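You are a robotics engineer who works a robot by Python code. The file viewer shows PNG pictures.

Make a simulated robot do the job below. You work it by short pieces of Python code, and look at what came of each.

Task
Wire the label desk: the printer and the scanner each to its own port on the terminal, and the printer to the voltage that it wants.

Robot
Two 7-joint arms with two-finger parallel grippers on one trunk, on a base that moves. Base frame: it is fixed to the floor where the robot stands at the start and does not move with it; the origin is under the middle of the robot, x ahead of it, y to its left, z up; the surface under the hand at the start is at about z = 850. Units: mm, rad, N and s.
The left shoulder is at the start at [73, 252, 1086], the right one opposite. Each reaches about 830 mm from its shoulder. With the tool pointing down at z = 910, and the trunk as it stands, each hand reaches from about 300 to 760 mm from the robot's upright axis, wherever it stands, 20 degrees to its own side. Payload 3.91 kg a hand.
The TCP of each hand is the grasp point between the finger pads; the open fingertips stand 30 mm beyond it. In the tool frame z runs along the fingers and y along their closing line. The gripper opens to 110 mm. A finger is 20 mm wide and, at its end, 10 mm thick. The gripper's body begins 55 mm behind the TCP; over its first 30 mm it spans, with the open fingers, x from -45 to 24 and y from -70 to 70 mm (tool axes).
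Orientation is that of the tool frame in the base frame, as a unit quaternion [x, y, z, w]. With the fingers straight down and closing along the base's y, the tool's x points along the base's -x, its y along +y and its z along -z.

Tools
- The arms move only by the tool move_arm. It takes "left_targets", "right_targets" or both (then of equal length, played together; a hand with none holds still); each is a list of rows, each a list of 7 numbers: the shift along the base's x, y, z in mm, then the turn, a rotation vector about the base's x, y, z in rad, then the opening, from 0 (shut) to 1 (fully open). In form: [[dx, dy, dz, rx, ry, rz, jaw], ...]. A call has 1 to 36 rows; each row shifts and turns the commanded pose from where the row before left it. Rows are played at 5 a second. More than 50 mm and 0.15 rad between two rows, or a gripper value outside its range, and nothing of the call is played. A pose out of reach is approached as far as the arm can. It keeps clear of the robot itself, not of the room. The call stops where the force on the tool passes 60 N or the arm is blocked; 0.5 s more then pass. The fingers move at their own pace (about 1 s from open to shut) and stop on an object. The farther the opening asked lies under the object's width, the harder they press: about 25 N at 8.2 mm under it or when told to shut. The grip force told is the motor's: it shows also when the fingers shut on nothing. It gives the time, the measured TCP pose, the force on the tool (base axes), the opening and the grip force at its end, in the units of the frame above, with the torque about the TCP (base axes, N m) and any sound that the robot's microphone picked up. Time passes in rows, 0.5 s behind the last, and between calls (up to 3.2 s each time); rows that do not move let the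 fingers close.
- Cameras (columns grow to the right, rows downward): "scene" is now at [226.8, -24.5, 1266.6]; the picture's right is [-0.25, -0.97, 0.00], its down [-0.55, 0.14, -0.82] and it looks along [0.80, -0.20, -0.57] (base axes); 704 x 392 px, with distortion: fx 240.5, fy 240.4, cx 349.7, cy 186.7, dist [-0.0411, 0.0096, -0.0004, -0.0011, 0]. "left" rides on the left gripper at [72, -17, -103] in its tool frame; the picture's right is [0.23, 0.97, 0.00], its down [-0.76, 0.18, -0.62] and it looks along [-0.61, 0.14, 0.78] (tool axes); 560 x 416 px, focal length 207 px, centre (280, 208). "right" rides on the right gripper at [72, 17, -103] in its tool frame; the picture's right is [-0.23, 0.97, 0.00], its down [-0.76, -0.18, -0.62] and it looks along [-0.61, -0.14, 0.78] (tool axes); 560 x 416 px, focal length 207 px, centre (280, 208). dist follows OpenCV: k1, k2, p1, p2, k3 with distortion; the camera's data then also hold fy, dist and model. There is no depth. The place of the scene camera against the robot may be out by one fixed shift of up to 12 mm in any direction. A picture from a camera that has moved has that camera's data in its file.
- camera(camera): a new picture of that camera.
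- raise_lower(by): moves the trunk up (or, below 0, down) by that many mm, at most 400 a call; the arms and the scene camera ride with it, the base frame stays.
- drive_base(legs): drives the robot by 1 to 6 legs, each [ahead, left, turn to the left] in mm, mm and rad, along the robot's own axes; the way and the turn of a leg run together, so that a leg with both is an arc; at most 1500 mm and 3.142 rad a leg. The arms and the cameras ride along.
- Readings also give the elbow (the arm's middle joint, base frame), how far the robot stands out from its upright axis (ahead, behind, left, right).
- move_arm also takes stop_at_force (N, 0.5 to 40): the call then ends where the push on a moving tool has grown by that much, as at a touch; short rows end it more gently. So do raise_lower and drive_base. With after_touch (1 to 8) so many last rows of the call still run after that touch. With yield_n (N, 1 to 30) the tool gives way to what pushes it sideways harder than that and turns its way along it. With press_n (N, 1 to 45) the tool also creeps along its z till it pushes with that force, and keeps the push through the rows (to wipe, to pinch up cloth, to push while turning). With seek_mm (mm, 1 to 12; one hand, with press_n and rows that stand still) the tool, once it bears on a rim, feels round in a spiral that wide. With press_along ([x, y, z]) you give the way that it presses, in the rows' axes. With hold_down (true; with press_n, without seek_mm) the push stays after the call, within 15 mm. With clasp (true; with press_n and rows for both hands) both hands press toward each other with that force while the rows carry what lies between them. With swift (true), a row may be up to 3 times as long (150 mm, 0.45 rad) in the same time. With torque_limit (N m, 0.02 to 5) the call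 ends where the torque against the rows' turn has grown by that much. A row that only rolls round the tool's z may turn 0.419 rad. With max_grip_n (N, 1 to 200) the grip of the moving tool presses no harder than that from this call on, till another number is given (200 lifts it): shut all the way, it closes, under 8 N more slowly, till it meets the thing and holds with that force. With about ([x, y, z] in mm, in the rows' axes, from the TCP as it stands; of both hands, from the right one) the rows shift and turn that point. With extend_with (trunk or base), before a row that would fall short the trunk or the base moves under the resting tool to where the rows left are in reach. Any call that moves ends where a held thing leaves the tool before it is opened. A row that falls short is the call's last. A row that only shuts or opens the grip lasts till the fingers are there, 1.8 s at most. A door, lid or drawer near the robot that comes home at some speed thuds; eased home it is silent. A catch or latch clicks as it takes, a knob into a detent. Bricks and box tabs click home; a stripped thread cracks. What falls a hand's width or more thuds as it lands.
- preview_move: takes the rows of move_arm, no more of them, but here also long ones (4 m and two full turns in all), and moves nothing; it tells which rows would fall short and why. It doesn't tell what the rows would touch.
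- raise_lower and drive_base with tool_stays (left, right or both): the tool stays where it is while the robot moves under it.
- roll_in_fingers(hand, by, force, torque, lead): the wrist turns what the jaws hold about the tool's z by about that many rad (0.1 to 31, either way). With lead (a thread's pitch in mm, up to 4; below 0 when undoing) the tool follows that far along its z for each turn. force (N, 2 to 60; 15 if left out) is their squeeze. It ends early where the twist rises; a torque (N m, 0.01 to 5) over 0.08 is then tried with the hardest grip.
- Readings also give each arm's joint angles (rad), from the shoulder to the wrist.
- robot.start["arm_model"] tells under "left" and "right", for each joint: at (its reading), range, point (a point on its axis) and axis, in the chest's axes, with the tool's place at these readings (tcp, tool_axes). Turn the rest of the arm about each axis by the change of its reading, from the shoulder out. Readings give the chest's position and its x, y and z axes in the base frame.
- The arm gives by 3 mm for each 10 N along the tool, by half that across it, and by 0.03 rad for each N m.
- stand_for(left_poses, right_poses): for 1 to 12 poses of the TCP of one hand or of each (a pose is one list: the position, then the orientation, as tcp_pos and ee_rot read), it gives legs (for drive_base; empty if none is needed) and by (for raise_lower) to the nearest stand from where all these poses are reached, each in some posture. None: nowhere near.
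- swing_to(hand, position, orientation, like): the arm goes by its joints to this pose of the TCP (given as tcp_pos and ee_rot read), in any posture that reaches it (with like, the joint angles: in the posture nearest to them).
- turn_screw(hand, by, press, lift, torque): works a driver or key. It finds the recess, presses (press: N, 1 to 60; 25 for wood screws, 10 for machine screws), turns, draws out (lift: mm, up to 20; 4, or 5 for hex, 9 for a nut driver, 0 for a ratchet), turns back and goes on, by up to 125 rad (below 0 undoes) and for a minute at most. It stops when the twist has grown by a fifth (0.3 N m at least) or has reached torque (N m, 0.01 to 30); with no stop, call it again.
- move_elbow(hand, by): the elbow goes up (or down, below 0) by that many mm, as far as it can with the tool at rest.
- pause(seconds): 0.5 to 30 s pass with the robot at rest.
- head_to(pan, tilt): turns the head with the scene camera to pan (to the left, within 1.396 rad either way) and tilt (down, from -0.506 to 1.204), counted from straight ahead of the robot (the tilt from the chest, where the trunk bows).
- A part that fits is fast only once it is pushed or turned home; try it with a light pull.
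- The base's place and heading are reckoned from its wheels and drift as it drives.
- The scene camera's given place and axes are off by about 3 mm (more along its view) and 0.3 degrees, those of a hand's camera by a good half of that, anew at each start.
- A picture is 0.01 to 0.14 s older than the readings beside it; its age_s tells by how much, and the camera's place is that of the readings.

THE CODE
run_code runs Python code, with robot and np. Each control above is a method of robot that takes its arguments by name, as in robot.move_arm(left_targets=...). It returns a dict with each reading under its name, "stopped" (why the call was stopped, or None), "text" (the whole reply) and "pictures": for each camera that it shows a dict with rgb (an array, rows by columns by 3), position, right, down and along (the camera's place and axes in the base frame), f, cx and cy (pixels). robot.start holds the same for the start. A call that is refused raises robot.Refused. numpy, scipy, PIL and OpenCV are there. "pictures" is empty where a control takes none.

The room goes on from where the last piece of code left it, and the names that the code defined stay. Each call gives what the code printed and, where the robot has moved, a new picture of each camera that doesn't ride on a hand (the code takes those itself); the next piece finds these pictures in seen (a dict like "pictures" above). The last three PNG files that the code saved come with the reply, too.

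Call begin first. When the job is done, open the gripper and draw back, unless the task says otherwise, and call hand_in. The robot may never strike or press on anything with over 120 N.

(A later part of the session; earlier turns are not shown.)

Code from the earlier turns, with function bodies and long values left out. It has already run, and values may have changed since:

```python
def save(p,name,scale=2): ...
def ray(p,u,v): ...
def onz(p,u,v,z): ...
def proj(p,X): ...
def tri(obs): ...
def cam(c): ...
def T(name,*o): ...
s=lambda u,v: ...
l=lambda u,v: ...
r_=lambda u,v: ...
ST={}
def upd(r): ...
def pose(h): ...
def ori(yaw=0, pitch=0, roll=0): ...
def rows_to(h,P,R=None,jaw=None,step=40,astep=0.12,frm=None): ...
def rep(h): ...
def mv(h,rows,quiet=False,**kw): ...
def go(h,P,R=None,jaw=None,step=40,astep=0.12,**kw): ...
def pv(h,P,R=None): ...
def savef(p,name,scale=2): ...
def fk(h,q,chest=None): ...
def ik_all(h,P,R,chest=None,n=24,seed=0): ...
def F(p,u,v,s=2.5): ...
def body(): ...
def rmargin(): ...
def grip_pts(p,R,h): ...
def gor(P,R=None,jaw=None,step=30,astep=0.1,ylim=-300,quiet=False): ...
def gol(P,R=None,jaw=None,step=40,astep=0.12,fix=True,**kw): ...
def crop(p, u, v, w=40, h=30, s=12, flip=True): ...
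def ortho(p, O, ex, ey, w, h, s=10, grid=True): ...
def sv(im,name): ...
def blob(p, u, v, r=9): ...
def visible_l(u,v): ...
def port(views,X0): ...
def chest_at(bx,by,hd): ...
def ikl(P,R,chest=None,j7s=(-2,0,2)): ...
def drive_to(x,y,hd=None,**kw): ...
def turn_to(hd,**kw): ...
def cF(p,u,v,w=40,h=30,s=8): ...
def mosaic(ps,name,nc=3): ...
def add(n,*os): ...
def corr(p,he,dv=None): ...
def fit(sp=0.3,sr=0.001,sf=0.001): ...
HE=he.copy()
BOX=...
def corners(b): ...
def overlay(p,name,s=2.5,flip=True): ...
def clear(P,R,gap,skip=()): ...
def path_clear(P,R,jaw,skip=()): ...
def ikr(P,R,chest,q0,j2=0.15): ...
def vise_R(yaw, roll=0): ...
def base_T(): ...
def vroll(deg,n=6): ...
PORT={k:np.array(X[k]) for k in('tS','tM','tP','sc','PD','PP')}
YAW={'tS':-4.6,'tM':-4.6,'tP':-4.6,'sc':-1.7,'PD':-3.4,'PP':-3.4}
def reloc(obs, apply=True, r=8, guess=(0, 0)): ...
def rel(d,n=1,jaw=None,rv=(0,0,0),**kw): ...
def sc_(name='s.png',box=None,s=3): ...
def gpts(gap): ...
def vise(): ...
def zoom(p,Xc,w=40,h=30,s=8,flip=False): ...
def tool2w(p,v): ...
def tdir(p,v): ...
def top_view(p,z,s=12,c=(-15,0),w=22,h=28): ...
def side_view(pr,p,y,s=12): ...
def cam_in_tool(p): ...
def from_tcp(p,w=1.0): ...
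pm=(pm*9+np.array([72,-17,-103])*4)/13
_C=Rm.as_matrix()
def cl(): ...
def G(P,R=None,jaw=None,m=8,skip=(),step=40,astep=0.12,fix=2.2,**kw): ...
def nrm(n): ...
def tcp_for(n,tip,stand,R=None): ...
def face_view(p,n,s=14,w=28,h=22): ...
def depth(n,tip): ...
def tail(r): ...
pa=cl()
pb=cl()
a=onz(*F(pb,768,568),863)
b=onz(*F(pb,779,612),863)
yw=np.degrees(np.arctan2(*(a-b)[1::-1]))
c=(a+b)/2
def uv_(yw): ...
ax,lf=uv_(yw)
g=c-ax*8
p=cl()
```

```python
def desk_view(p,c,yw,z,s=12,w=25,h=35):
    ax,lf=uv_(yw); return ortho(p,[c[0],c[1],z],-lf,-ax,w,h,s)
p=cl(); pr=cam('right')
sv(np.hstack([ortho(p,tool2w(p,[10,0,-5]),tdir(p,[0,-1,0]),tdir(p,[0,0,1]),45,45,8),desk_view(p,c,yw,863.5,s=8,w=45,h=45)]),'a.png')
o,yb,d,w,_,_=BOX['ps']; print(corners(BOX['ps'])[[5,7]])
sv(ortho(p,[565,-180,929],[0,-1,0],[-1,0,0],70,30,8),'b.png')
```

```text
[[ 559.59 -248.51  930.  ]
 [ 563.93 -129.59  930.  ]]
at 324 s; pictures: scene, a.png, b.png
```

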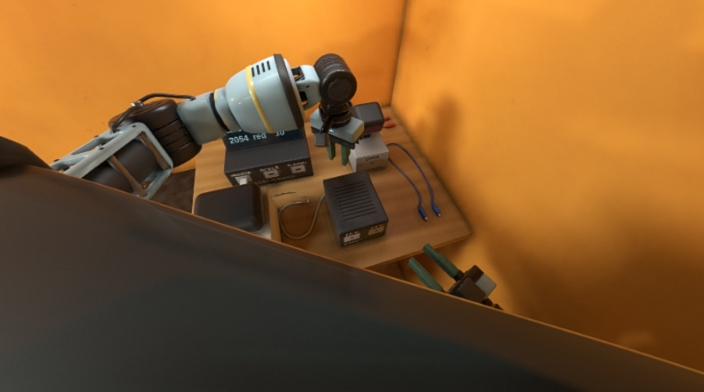

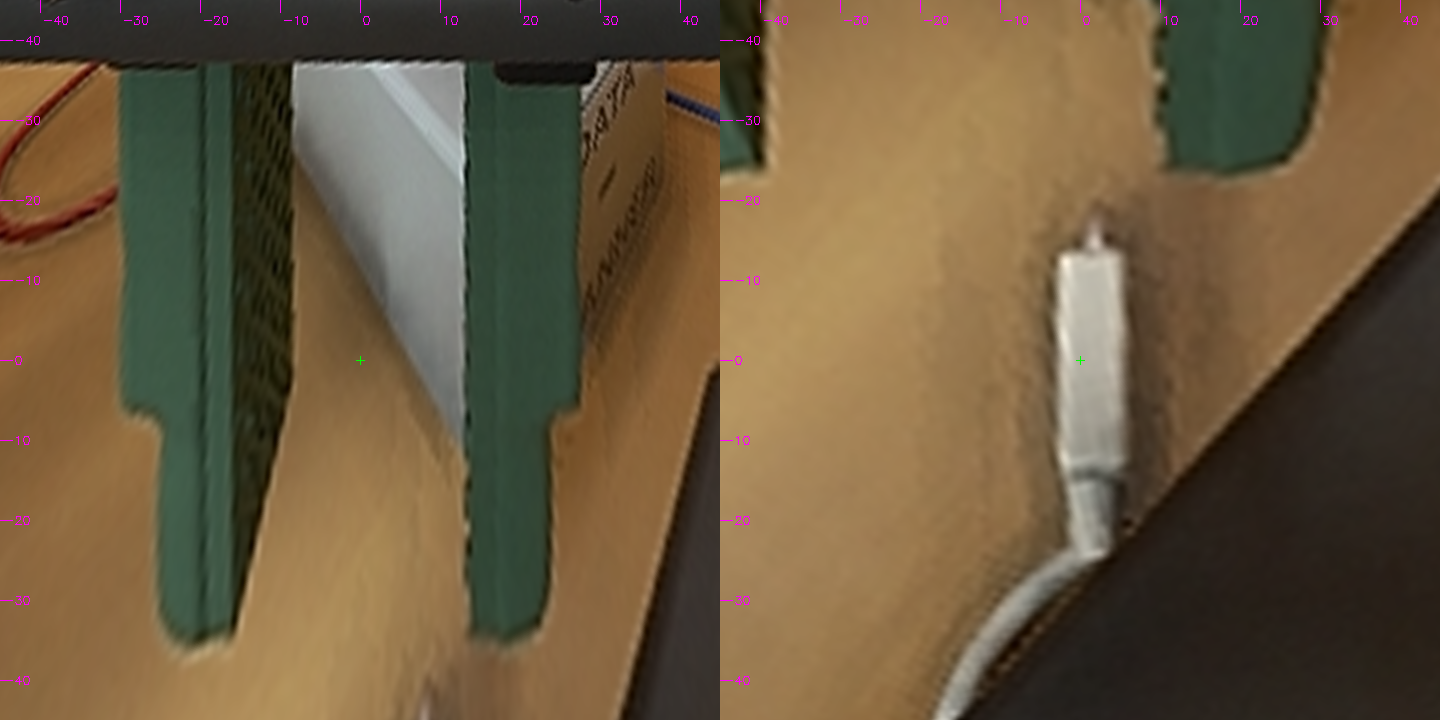

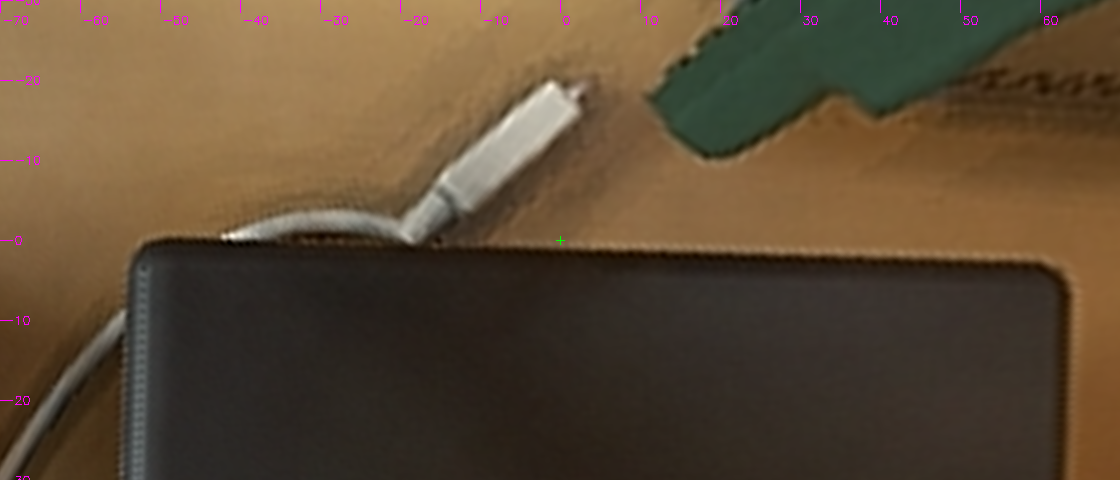

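```python
def _g0(gap):
    P=[]
    for sg in(-1,1):
        for x in(-10,0,10):
            for z,t in((30,10),(20,10),(10,10),(3,15),(-10,15),(-20,15),(-30,15),(-42,17),(-55,17)):
                P+=[[x,sg*gap/2,z],[x,sg*(gap/2+t),z]]
    w=max(63,gap/2+17)
    for x in(-45,-22,0,24):
        for y in np.linspace(-w,w,9):
            for z in(-55,-85,-112): P.append([x,y,z])
    for a in np.arange(0,6.28,0.5):
        for z,r in((-130,45),(-160,50),(-190,65),(-240,50)): P.append([r*np.cos(a),r*np.sin(a),z])
    for x,z in((84,-92),(60,-112),(105,-118),(82,-138)):
        for y in(-37,-17,3): P.append([x,y,z])
    return np.array(P,float)
HE[:3]+=_C.T@np.array([0,-1.2,0]); TC=corr(dict(position=pm,right=_C[:,0],down=_C[:,1],along=_C[:,2],f=206.9),HE); print(TC['position'])
for k in PORT: PORT[k]=PORT[k]+[0,-1.2,0]
cc=c-2.5*lf; g=cc-7*ax+1.5*lf; Rg=ori(yw,0,-4)
Pg=np.array([g[0],g[1],857.])-Rg.apply([0,0,27]); print(Pg,clear(Pg,Rg,18))
G(Pg-Rg.apply([0,0,80]),Rg,jaw=18/110)
G(Pg-Rg.apply([0,0,18]),Rg,m=2,step=15,stop_at_force=3)
p=cl(); sv(ortho(p,[*g[:2],863.5],-lf,-ax,25,35,12),'a.png'); print(p['tcp'][0]+p['tcp'][1].apply([0,0,30])-g)
```

```text
[  70.11  -15.77 -102.28]
[ 591.11 -182.27  883.93] [(2.4, 'desk'), (4.6, 'ps'), (8.4, 'head')]
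at [ 595.1 -178.4  964. ] ypr [-49.3   0.3  -3.9] F [0.8, 0.0, -0.6] gap 18.0 clr (9.2, 'ps') elb [567.7, 135.5, 1146.8] j7 0.679 
at [ 591.1 -181.7  902.8] ypr [-49.    0.   -4.2] F [-0.5, -0.4, 0.0] gap 18.0 clr (5.5, 'ps') elb [553.8, 129.7, 1117.2] j7 0.644 
[ 0.05  0.2  10.34]
at 329 s; pictures: scene, a.png
```

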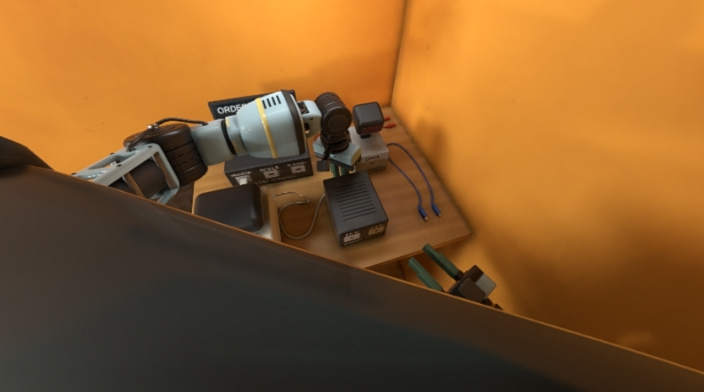

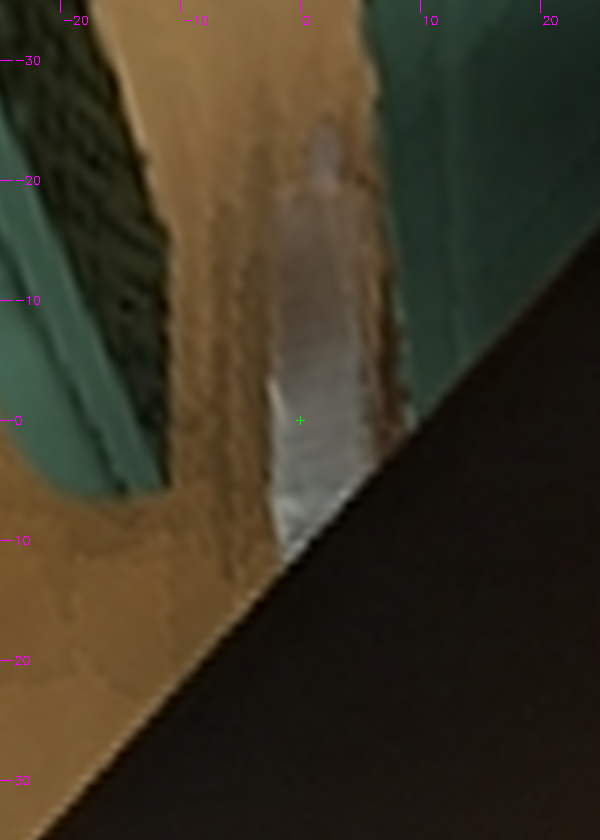

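```python
r=rel(Rg.apply([0,0,19])-lf*0.3,5,stop_at_force=3)
if not r['stopped']:
    rel([0,0,0],2,jaw=0.0)
    rel([3,3,30],3,stop_at_force=4)
    G([597,-170,990],ori(yw,0),m=2,step=20,fix=0,stop_at_force=4)
p=cl(); sv(top_view(p,20),'a.png'); sc_(box=(170,60,530,320),s=3)
```

```text
left p [ 591.2 -184.   883.9] z [-0.056, -0.045, -0.997] y [0.752, 0.655, -0.071] F [0.5, 0.1, 0.1] T [-0.03, 0.02, 0.0] gap 18.0 gf 0.1 stop None
left p [ 591.2 -184.   883.8] z [-0.056, -0.045, -0.997] y [0.758, 0.649, -0.071] F [0.3, -0.3, 0.3] T [0.03, -0.01, -0.03] gap 8.0 gf 25.1 stop None
left p [ 595.3 -180.6  915.2] z [-0.056, -0.045, -0.997] y [0.758, 0.649, -0.071] F [-0.2, -0.5, -0.3] T [0.05, 0.0, 0.02] gap 8.0 gf 24.6 stop None
at [ 596.4 -169.6  990.8] ypr [-49.1   0.2  -0.1] F [-0.2, -0.2, 0.2] gap 8.0 clr (6.3, 'head') elb [567.8, 138.1, 1158.0] j7 0.723
at 337 s; pictures: scene, a.png, s.png
```

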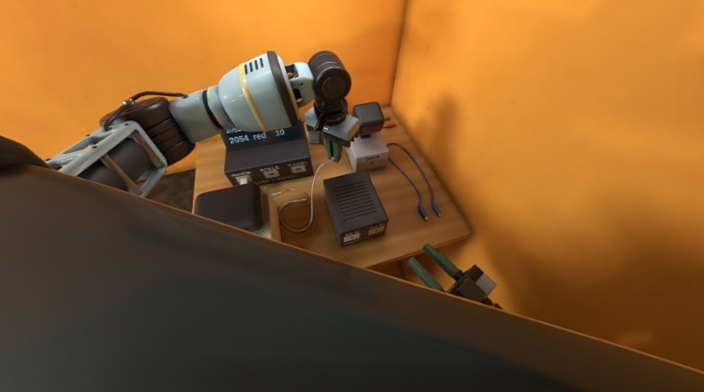

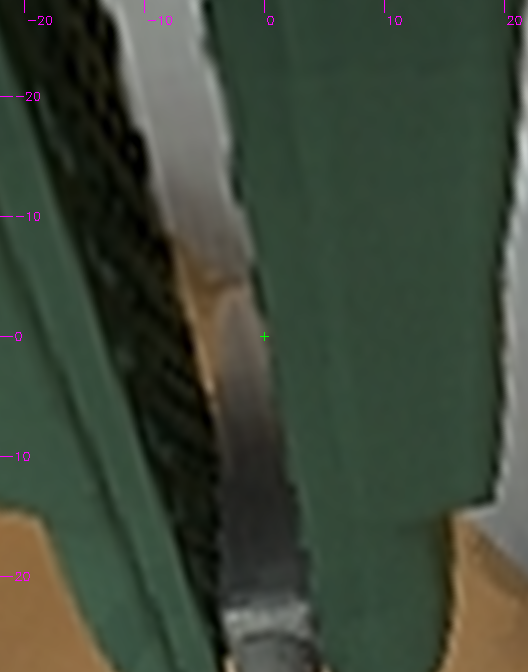

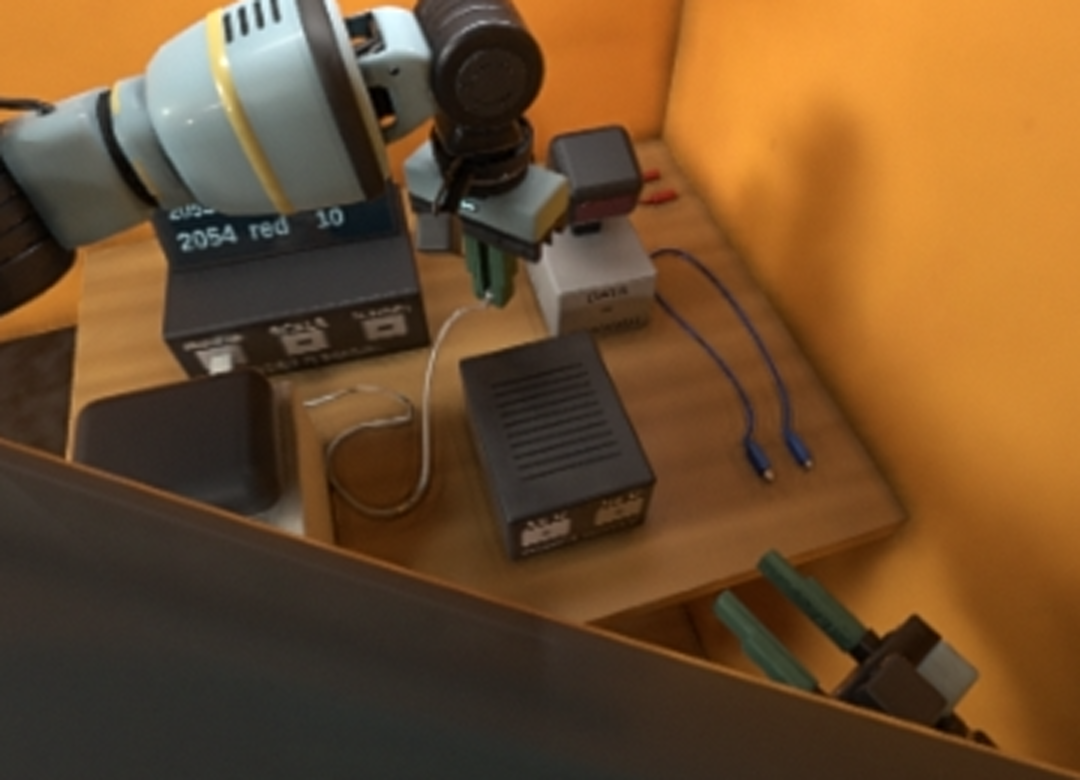

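```python
tipv,zv,yv=vise(); Rv=ori(yv-180,0); print(tipv,zv,yv)
r=G([490,-170,1005],ori(-110,0),step=25,fix=0,stop_at_force=3)
if not r['stopped']: r=G(tipv+zv*50+[0,0,27],Rv,step=25,stop_at_force=3)
sc_(box=(170,60,530,320),s=3)
if not r['stopped']: r=G(tipv+zv*14+[0,0,27],Rv,step=10,stop_at_force=3)
p=cl(); pr=cam('right'); ps=cam('scene')
sv(np.vstack([np.hstack([zoom(pr,tipv),zoom(p,tipv,flip=True)]),np.hstack([zoom(ps,tipv),zoom(pr,tipv,20,15,16)])]),'a.png')
```

```text
[ 307.93 -251.56  960.57] [0.94 0.35 0.  ] 20.36350586988504
at [ 490.4 -169.6 1003.8] ypr [-109.8    0.     0.3] F [-0.4, 0.2, -0.1] gap 8.0 clr (32.8, 'ps') elb [568.0, 125.9, 1165.8] j7 0.017 
at [ 355.7 -233.8  987.2] ypr [-159.6   -0.    -0.1] F [0.6, -0.6, 0.4] gap 8.0 clr (31.2, 'ps') elb [534.4, 16.8, 1157.7] j7 -0.503 
at [ 321.8 -245.7  986.9] ypr [-159.6   -0.    -0.1] F [-0.1, 0.0, -0.6] gap 8.0 clr (47.4, 'ps') elb [519.5, -12.3, 1152.5] j7 -0.431
at 351 s; pictures: scene, s.png, a.png
```

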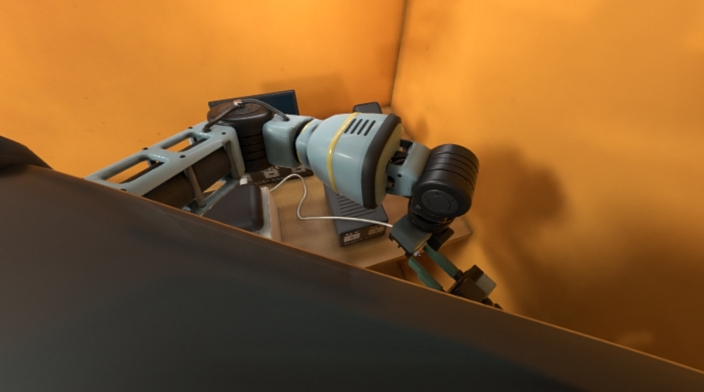

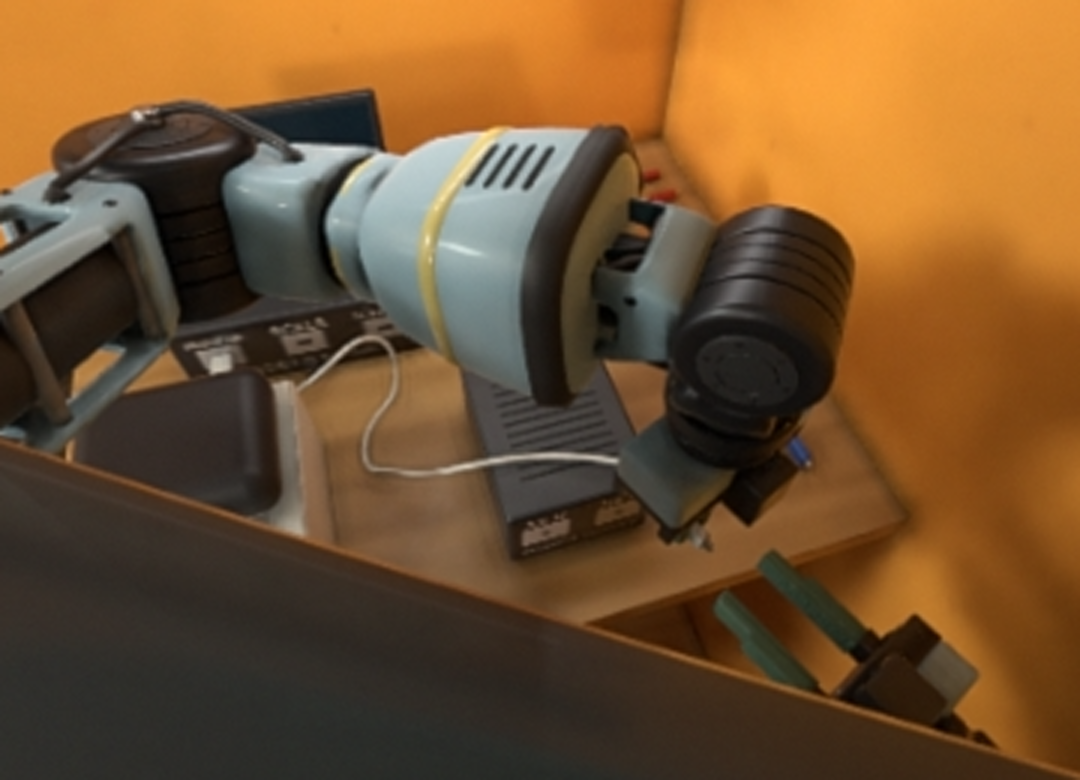

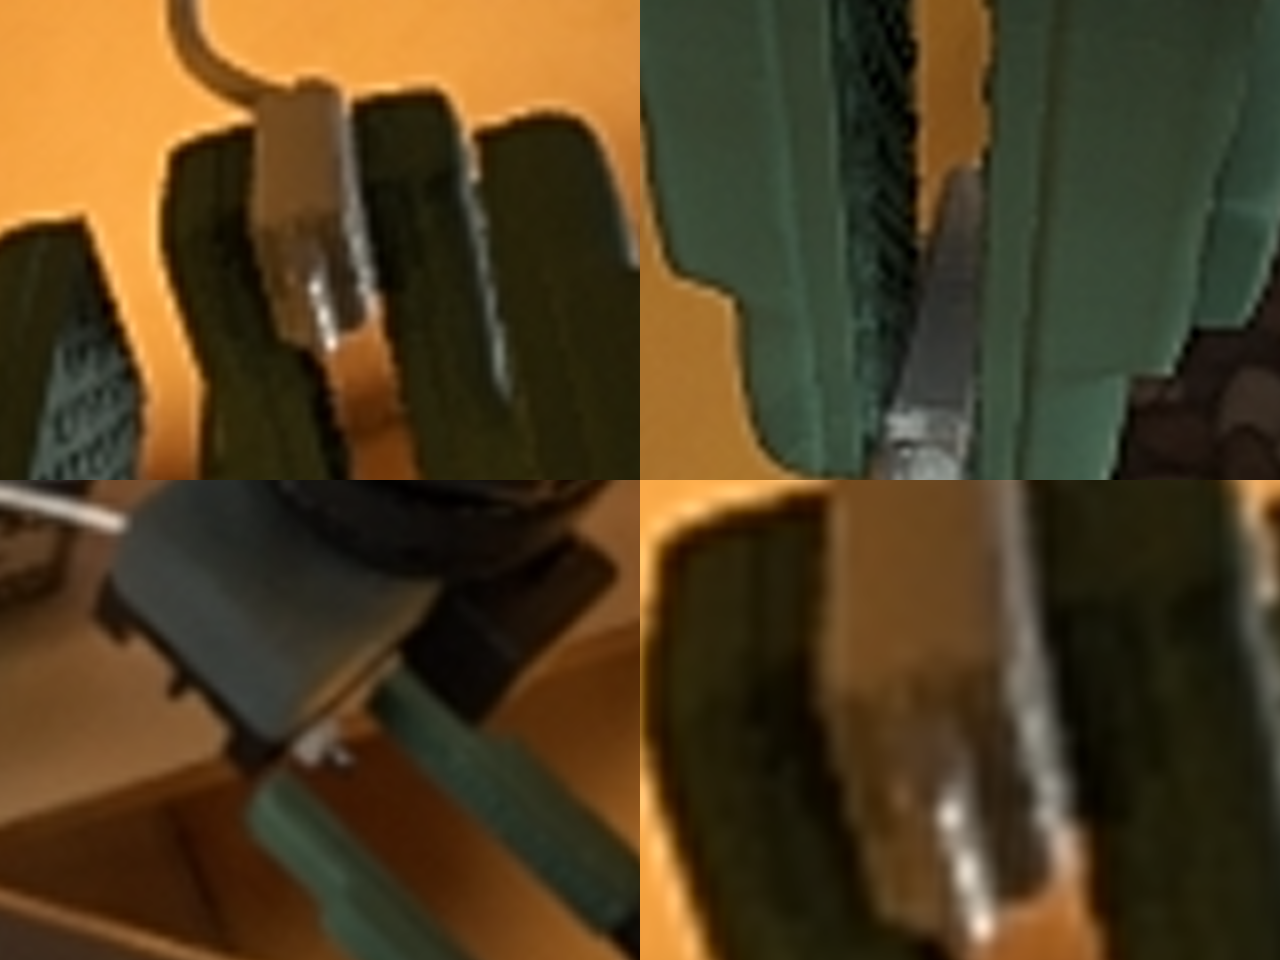

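```python
mv('right',[[0,0,0,0,0,0,0.0]]*2); rep('left')
if ST['right_finger_gap']>5:
    rel([0,0,0],2,jaw=0.29)
    p0=cl()
    vroll(-90)
    p=cl(); pr=cam('right')
    sv(np.hstack([top_view(p0,20,c=(-5,0)),top_view(p,23,c=(-5,0))]),'a.png'); print(pose('left')[0],vise())
```

```text
right p [ 279.5 -261.7  960.4] z [0.937, 0.351, 0.005] y [-0.351, 0.937, -0.004] F [-0.7, 0.6, -0.2] T [-0.02, -0.09, 0.07] gap 7.6 gf 24.5 stop None
left p [ 322.1 -246.2  986.9] z [0.001, -0.006, -1.0] y [0.347, -0.938, 0.006] F [1.2, -1.0, 0.0] T [-0.02, 0.05, 0.04] gap 8.0 gf 25.1 stop None
left p [ 321.  -246.8  987.6] z [0.001, -0.006, -1.0] y [0.347, -0.938, 0.006] F [0.5, 0.2, 0.0] T [-0.01, -0.02, -0.03] gap 32.0 gf 0.1 stop None
right p [ 280.5 -262.6  960.7] z [0.935, 0.354, 0.004] y [0.004, 0.001, -1.0] F [-0.5, 0.3, -0.1] T [0.02, 0.0, -0.04] gap 7.7 gf 25.0 stop None
    [-164.1, -172.0, 952.2] [-0.379, 0.042, -0.077, 2.201, -1.66, 0.911, 0.145] 117
[ 321.1 -246.8  987.7] (array([ 308.64, -251.95,  960.84]), array([0.93, 0.36, 0.  ]), np.float64(20.799576567649734))
at 357 s; pictures: scene, a.png
```

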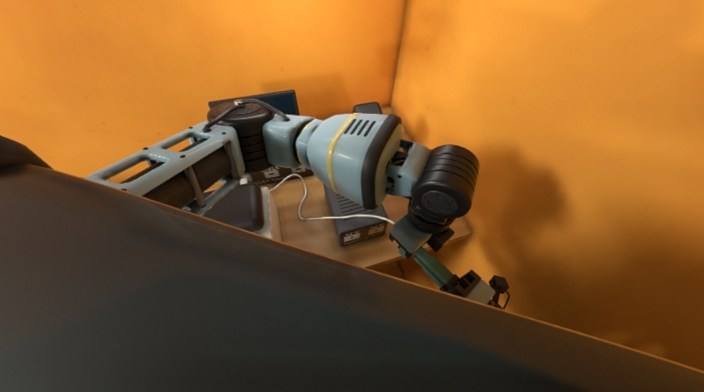

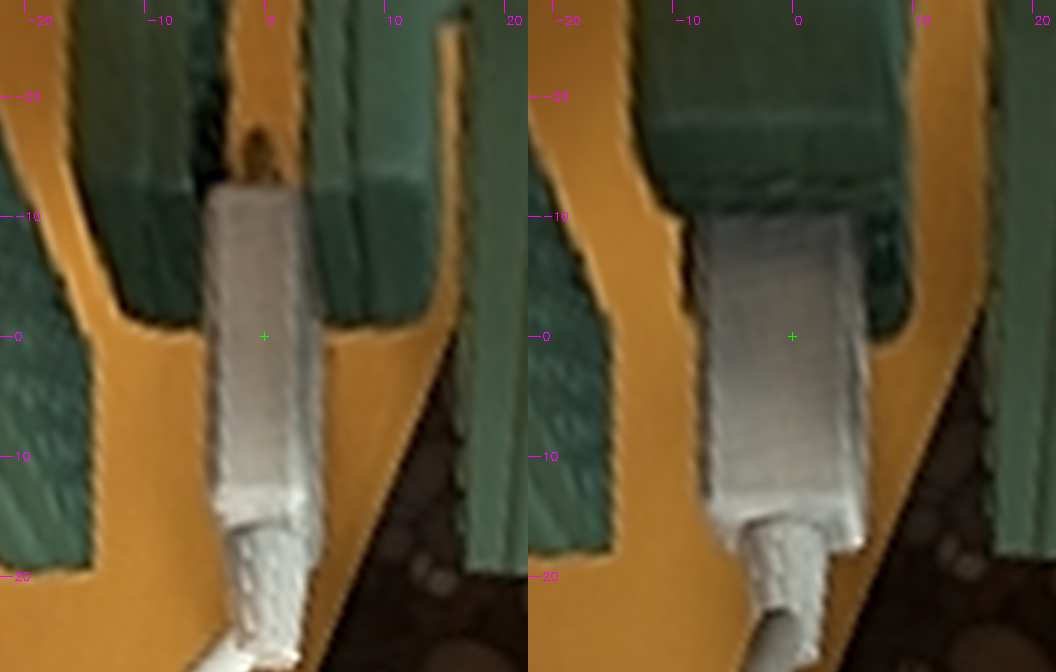

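```python
rel(tdir(p,[0,1.0,5]),2)
rel([0,0,0],2,jaw=0.0); rep('right')
mv('right',[[0,0,0,0,0,0,0.3]]*2)
rel(zv*25,3)
G([355,-230,982],ori(-50,0),step=20,stop_at_force=3)
p2=cl(); pr2=cam('right')
sv(np.hstack([top_view(p2,18),side_view(pr2,p2,0)]),'a.png'); sc_(box=(170,60,530,320),s=3)
```

```text
left p [ 321.6 -245.5  981.9] z [0.001, -0.006, -1.0] y [0.347, -0.938, 0.006] F [0.4, -0.3, 0.5] T [0.0, 0.02, 0.01] gap 32.0 gf 0.1 stop None
left p [ 321.1 -246.6  982.7] z [0.001, -0.006, -1.0] y [0.347, -0.938, 0.006] F [0.5, -0.2, -0.6] T [0.0, -0.03, -0.02] gap 12.8 gf 24.6 stop None
right p [ 280.5 -262.6  960.7] z [0.935, 0.355, 0.005] y [0.005, -0.0, -1.0] F [-0.3, 0.8, 0.0] T [0.03, 0.01, -0.01] gap 7.6 gf 25.2 stop None
right p [ 280.5 -262.6  960.7] z [0.935, 0.355, 0.005] y [0.005, -0.0, -1.0] F [-0.2, 0.2, 1.0] T [0.01, 0.0, -0.01] gap 32.7 gf 0.0 stop None
left p [ 344.8 -239.   983.1] z [0.001, -0.006, -1.0] y [0.347, -0.938, 0.006] F [0.7, -0.4, -0.4] T [0.01, 0.01, 0.0] gap 12.8 gf 25.0 stop None
at [ 354.5 -230.1  982.2] ypr [-50.4  -0.1  -0.2] F [0.6, -0.3, -0.7] gap 12.8 clr (35.8, 'ps') elb [524.8, 20.9, 1126.9] j7 1.374
at 365 s; pictures: scene, a.png, s.png
```

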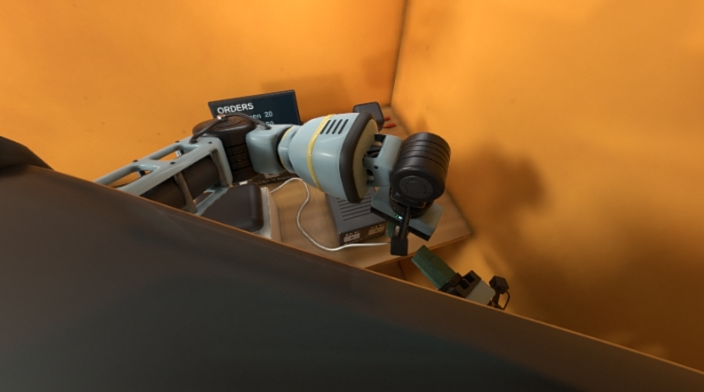

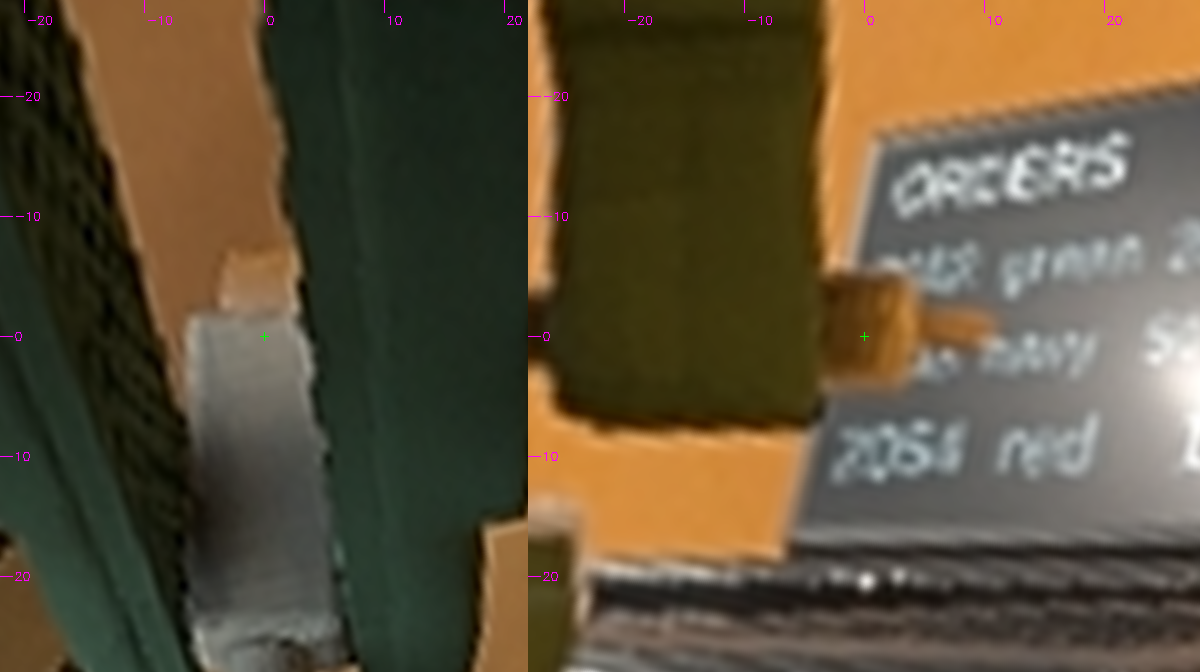

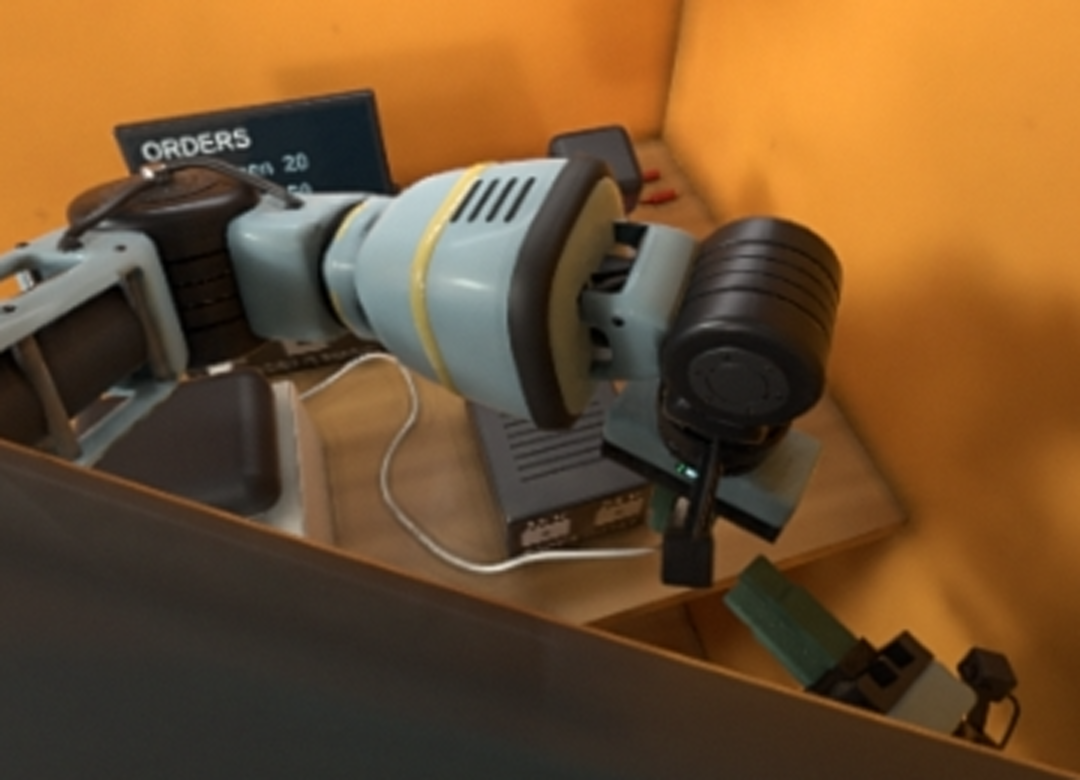

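```python
TIP=np.array([-23.9,0,21.7])
G([400,-190,1050],ori(-40,0),step=25,fix=0,stop_at_force=3)
r=drive_to(10,10,stop_at_force=4)
if not r['stopped']: r=turn_to(0,stop_at_force=4)
upd(robot.head_to(pan=0.0,tilt=0.9))
rep('left'); body(); sc_(box=(170,60,600,320),s=3)
```

```text
at [ 400.5 -189.3 1048.4] ypr [-40.1   0.    0.3] F [-0.7, -0.5, 0.1] gap 12.8 clr (37.6, 'ps') elb [566.1, 66.6, 1187.8] j7 1.539 
drive None [12.0, 8.8, -0.638]
turn None [11.7, 9.6, 0.009]
left p [ 346.3   66.3 1049.3] z [0.0, 0.004, -1.0] y [0.062, 0.998, 0.004] F [-0.5, 0.2, 0.5] T [0.01, -0.01, 0.0] gap 12.8 gf 25.3 stop None
chest [-3.9, 11.3, 1260.7] [0.9912, 0.0066, -0.1323] base [11.7, 9.6, 0.009] out [396.0, 280.0, 419.0, 314.0] travel [-512.0, 3.0] 
 elbows [323.7, 368.3, 1191.8] [-118.0, -250.2, 953.1] 
 qL [1.478, 0.407, -1.398, 2.044, 1.422, -1.74, 1.538] 
 qR [-0.379, 0.042, -0.075, 2.203, -1.66, 0.913, 0.147]
at 379 s; pictures: scene, s.png
```

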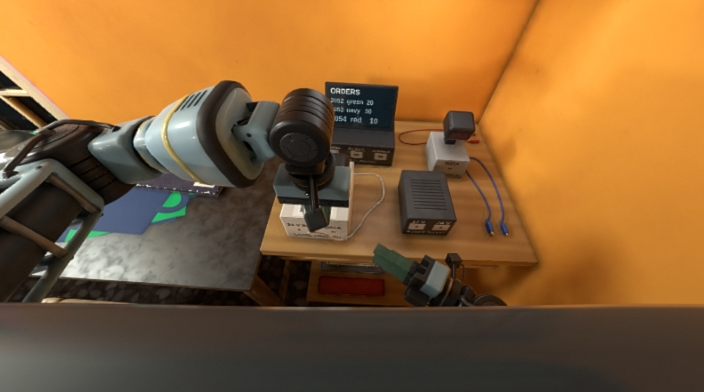

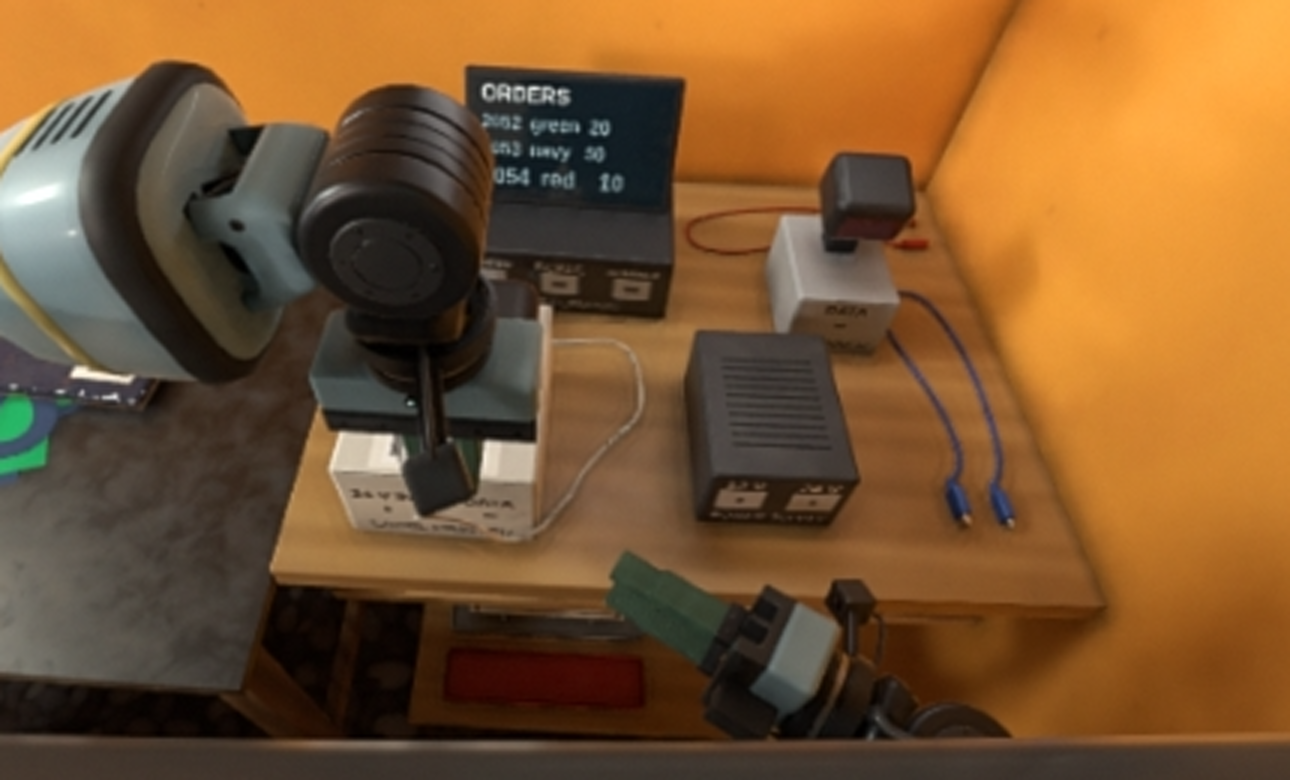

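```python
r=drive_to(-85,25,tool_stays='left'); rep('left')
G([335,105,945],ori(-3.4,0),step=25,fix=0,stop_at_force=3); pa=cl()
G([340,15,935],ori(-3.4,15),step=25,fix=0,stop_at_force=3); pb=cl()
overlay(pa,'a.png'); overlay(pb,'b.png')
print(proj(pa,[PORT['PD'],PORT['PP']]),proj(pb,[PORT['PD'],PORT['PP']]))
```

```text
drive None [-81.0, 26.5, 0.007]
left p [ 347.9   64.4 1048.6] z [0.0, 0.004, -1.0] y [0.062, 0.998, 0.004] F [-0.3, 0.5, -0.1] T [-0.01, -0.01, -0.03] gap 12.8 gf 25.0 stop None
at [336.3 106.9 944.5] ypr [-3.6 -0.   0.2] F [-0.1, 0.8, 0.0] gap 12.7 clr (38.2, 'printer') elb [214.6, 391.2, 1150.1] j7 1.201 
at [339.4  12.6 936. ] ypr [-3.5 15.1 -0.1] F [0.0, -1.0, -0.2] gap 12.7 clr (26.6, 'printer') elb [232.6, 318.9, 1134.8] j7 1.414 
[[212.09 200.66]
 [300.22 216.61]] [[317.59 201.38]
 [398.36 217.7 ]]
at 392 s; pictures: scene, a.png, b.png
```

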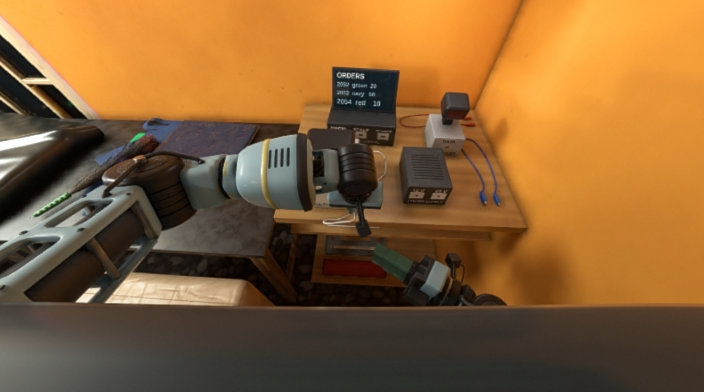

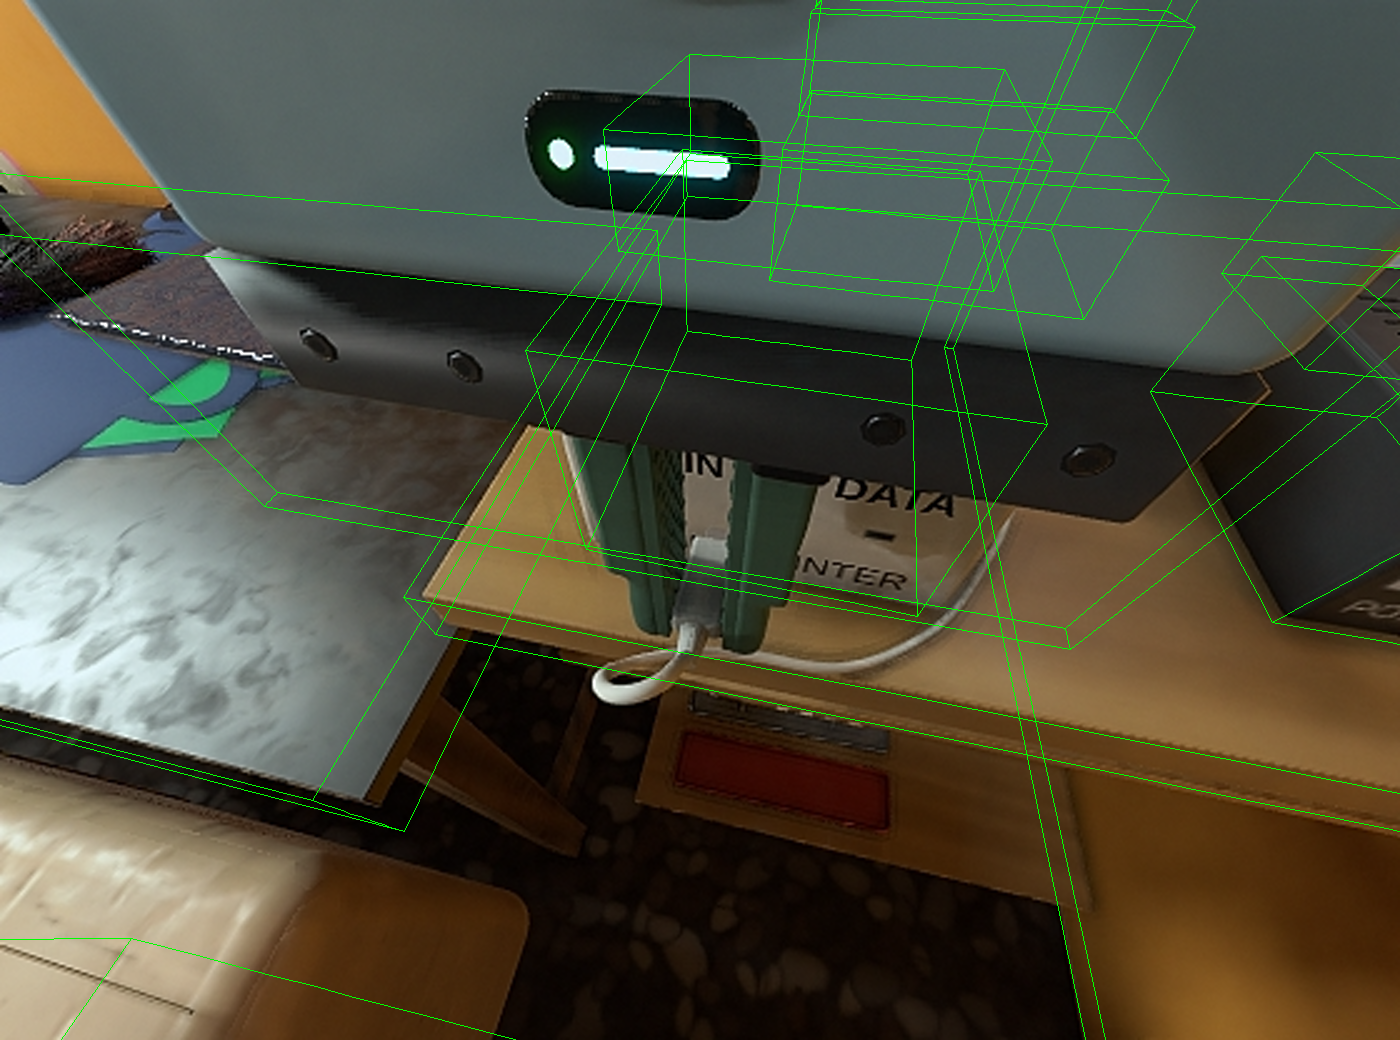

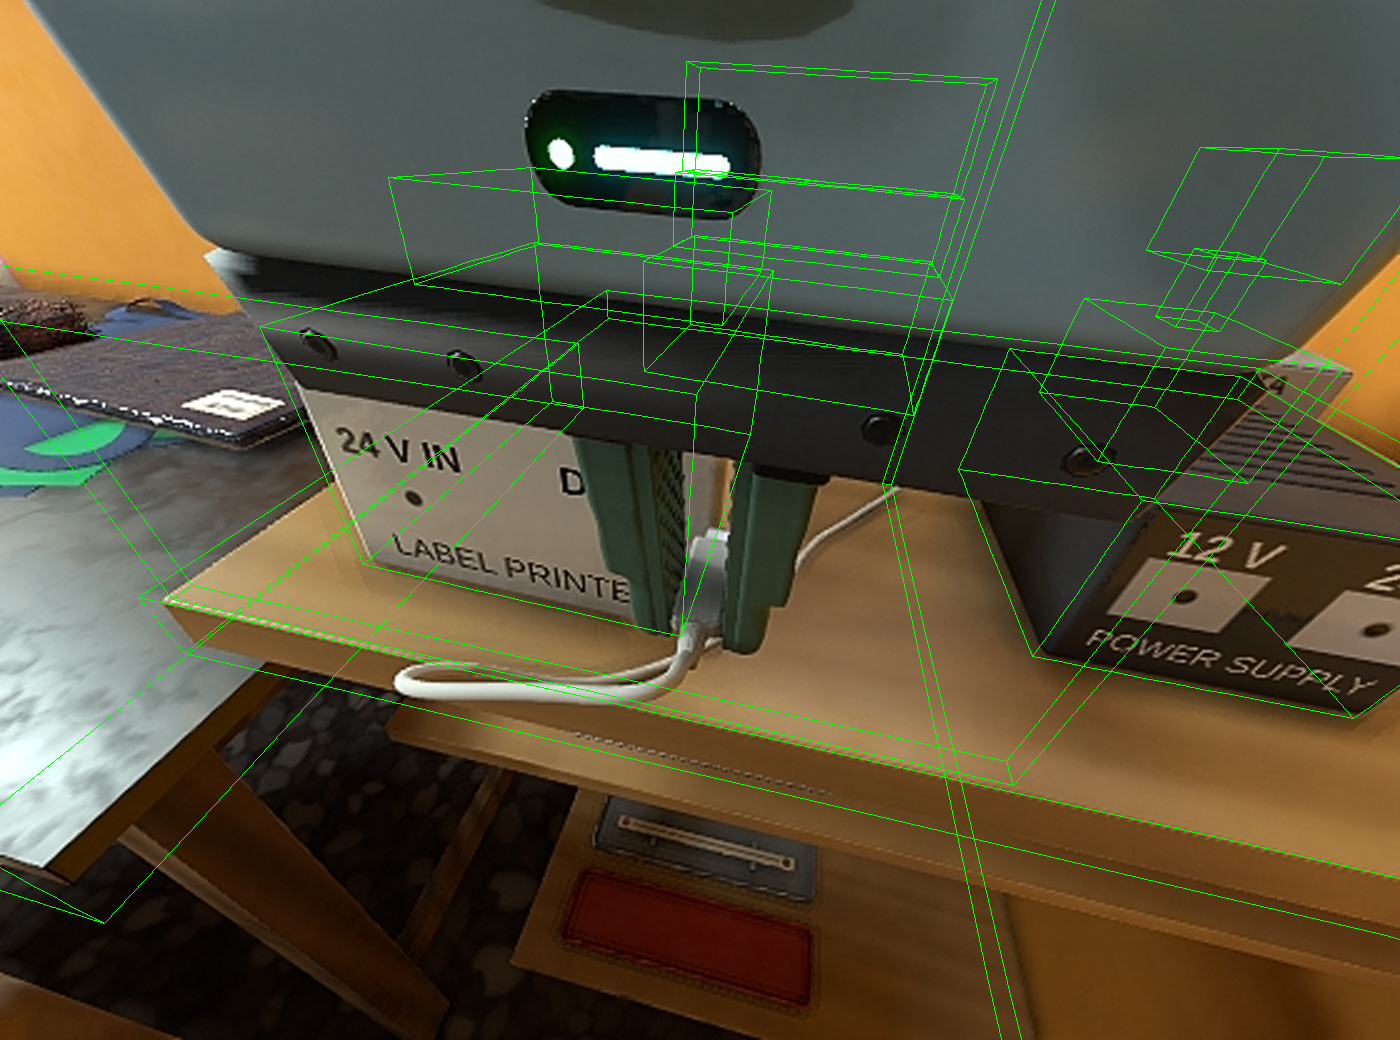

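```python
G([345,88,925],ori(-3.4,10),step=25,fix=0,stop_at_force=3); pc=cl()
reloc([(pa,['PD']),(pb,['PP']),(pc,['PD','PP'])],guess=(0,-3))
print(PORT['PD'],PORT['PP'],YAW['PD'])
print(tri([blob(q,*proj(q,PORT['PD'])) for q in(pa,pc)]),tri([blob(q,*proj(q,PORT['PP'])) for q in(pb,pc)]))
nx,ny=nrm('PD')
sv(np.vstack([ortho(q,(PORT['PD']+PORT['PP'])/2,-ny,[0,0,-1],80,50,6) for q in(pc,)]),'b.png')
P,R=tcp_for('PD',TIP,10); G(P,R,step=15,stop_at_force=3)
p=cl(); sv(np.hstack([top_view(p,20.5,s=14,c=(-25,0),h=22),face_view(p,'PD')]),'a.png')
print('port in tool',p['tcp'][1].inv().apply(PORT['PD']-p['tcp'][0]))
```

```text
at [343.3  88.8 924. ] ypr [-3.5 10.  -0.4] F [0.2, -0.2, -0.2] gap 12.7 clr (27.1, 'printer') elb [212.9, 383.6, 1136.2] j7 1.293 
shift [ 0.92 -4.86] deg -0.48 res [-0.7 -0.7 -1.   1.6 -0.8  1.   2.4 -1.1 -0.4]
[387.85  49.03 895.4 ] [394.12 133.15 895.4 ] -4.2736436587176065
(array([393.47,  48.02, 889.24]), [[0.2, -0.1], [-0.3, 0.1]]) (array([386.74, 127.05, 902.2 ]), [[-0.4, 2.4], [0.4, -2.7]])
at [354.8  50.7 915.3] ypr [-3.9 -0.   0. ] F [0.1, -0.8, -0.5] gap 12.7 clr (16.1, 'printer') elb [227.8, 329.6, 1138.1] j7 1.166 
port in tool [-33.3   -0.19  21.02]
at 398 s; pictures: scene, t.png, b.png, a.png
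```

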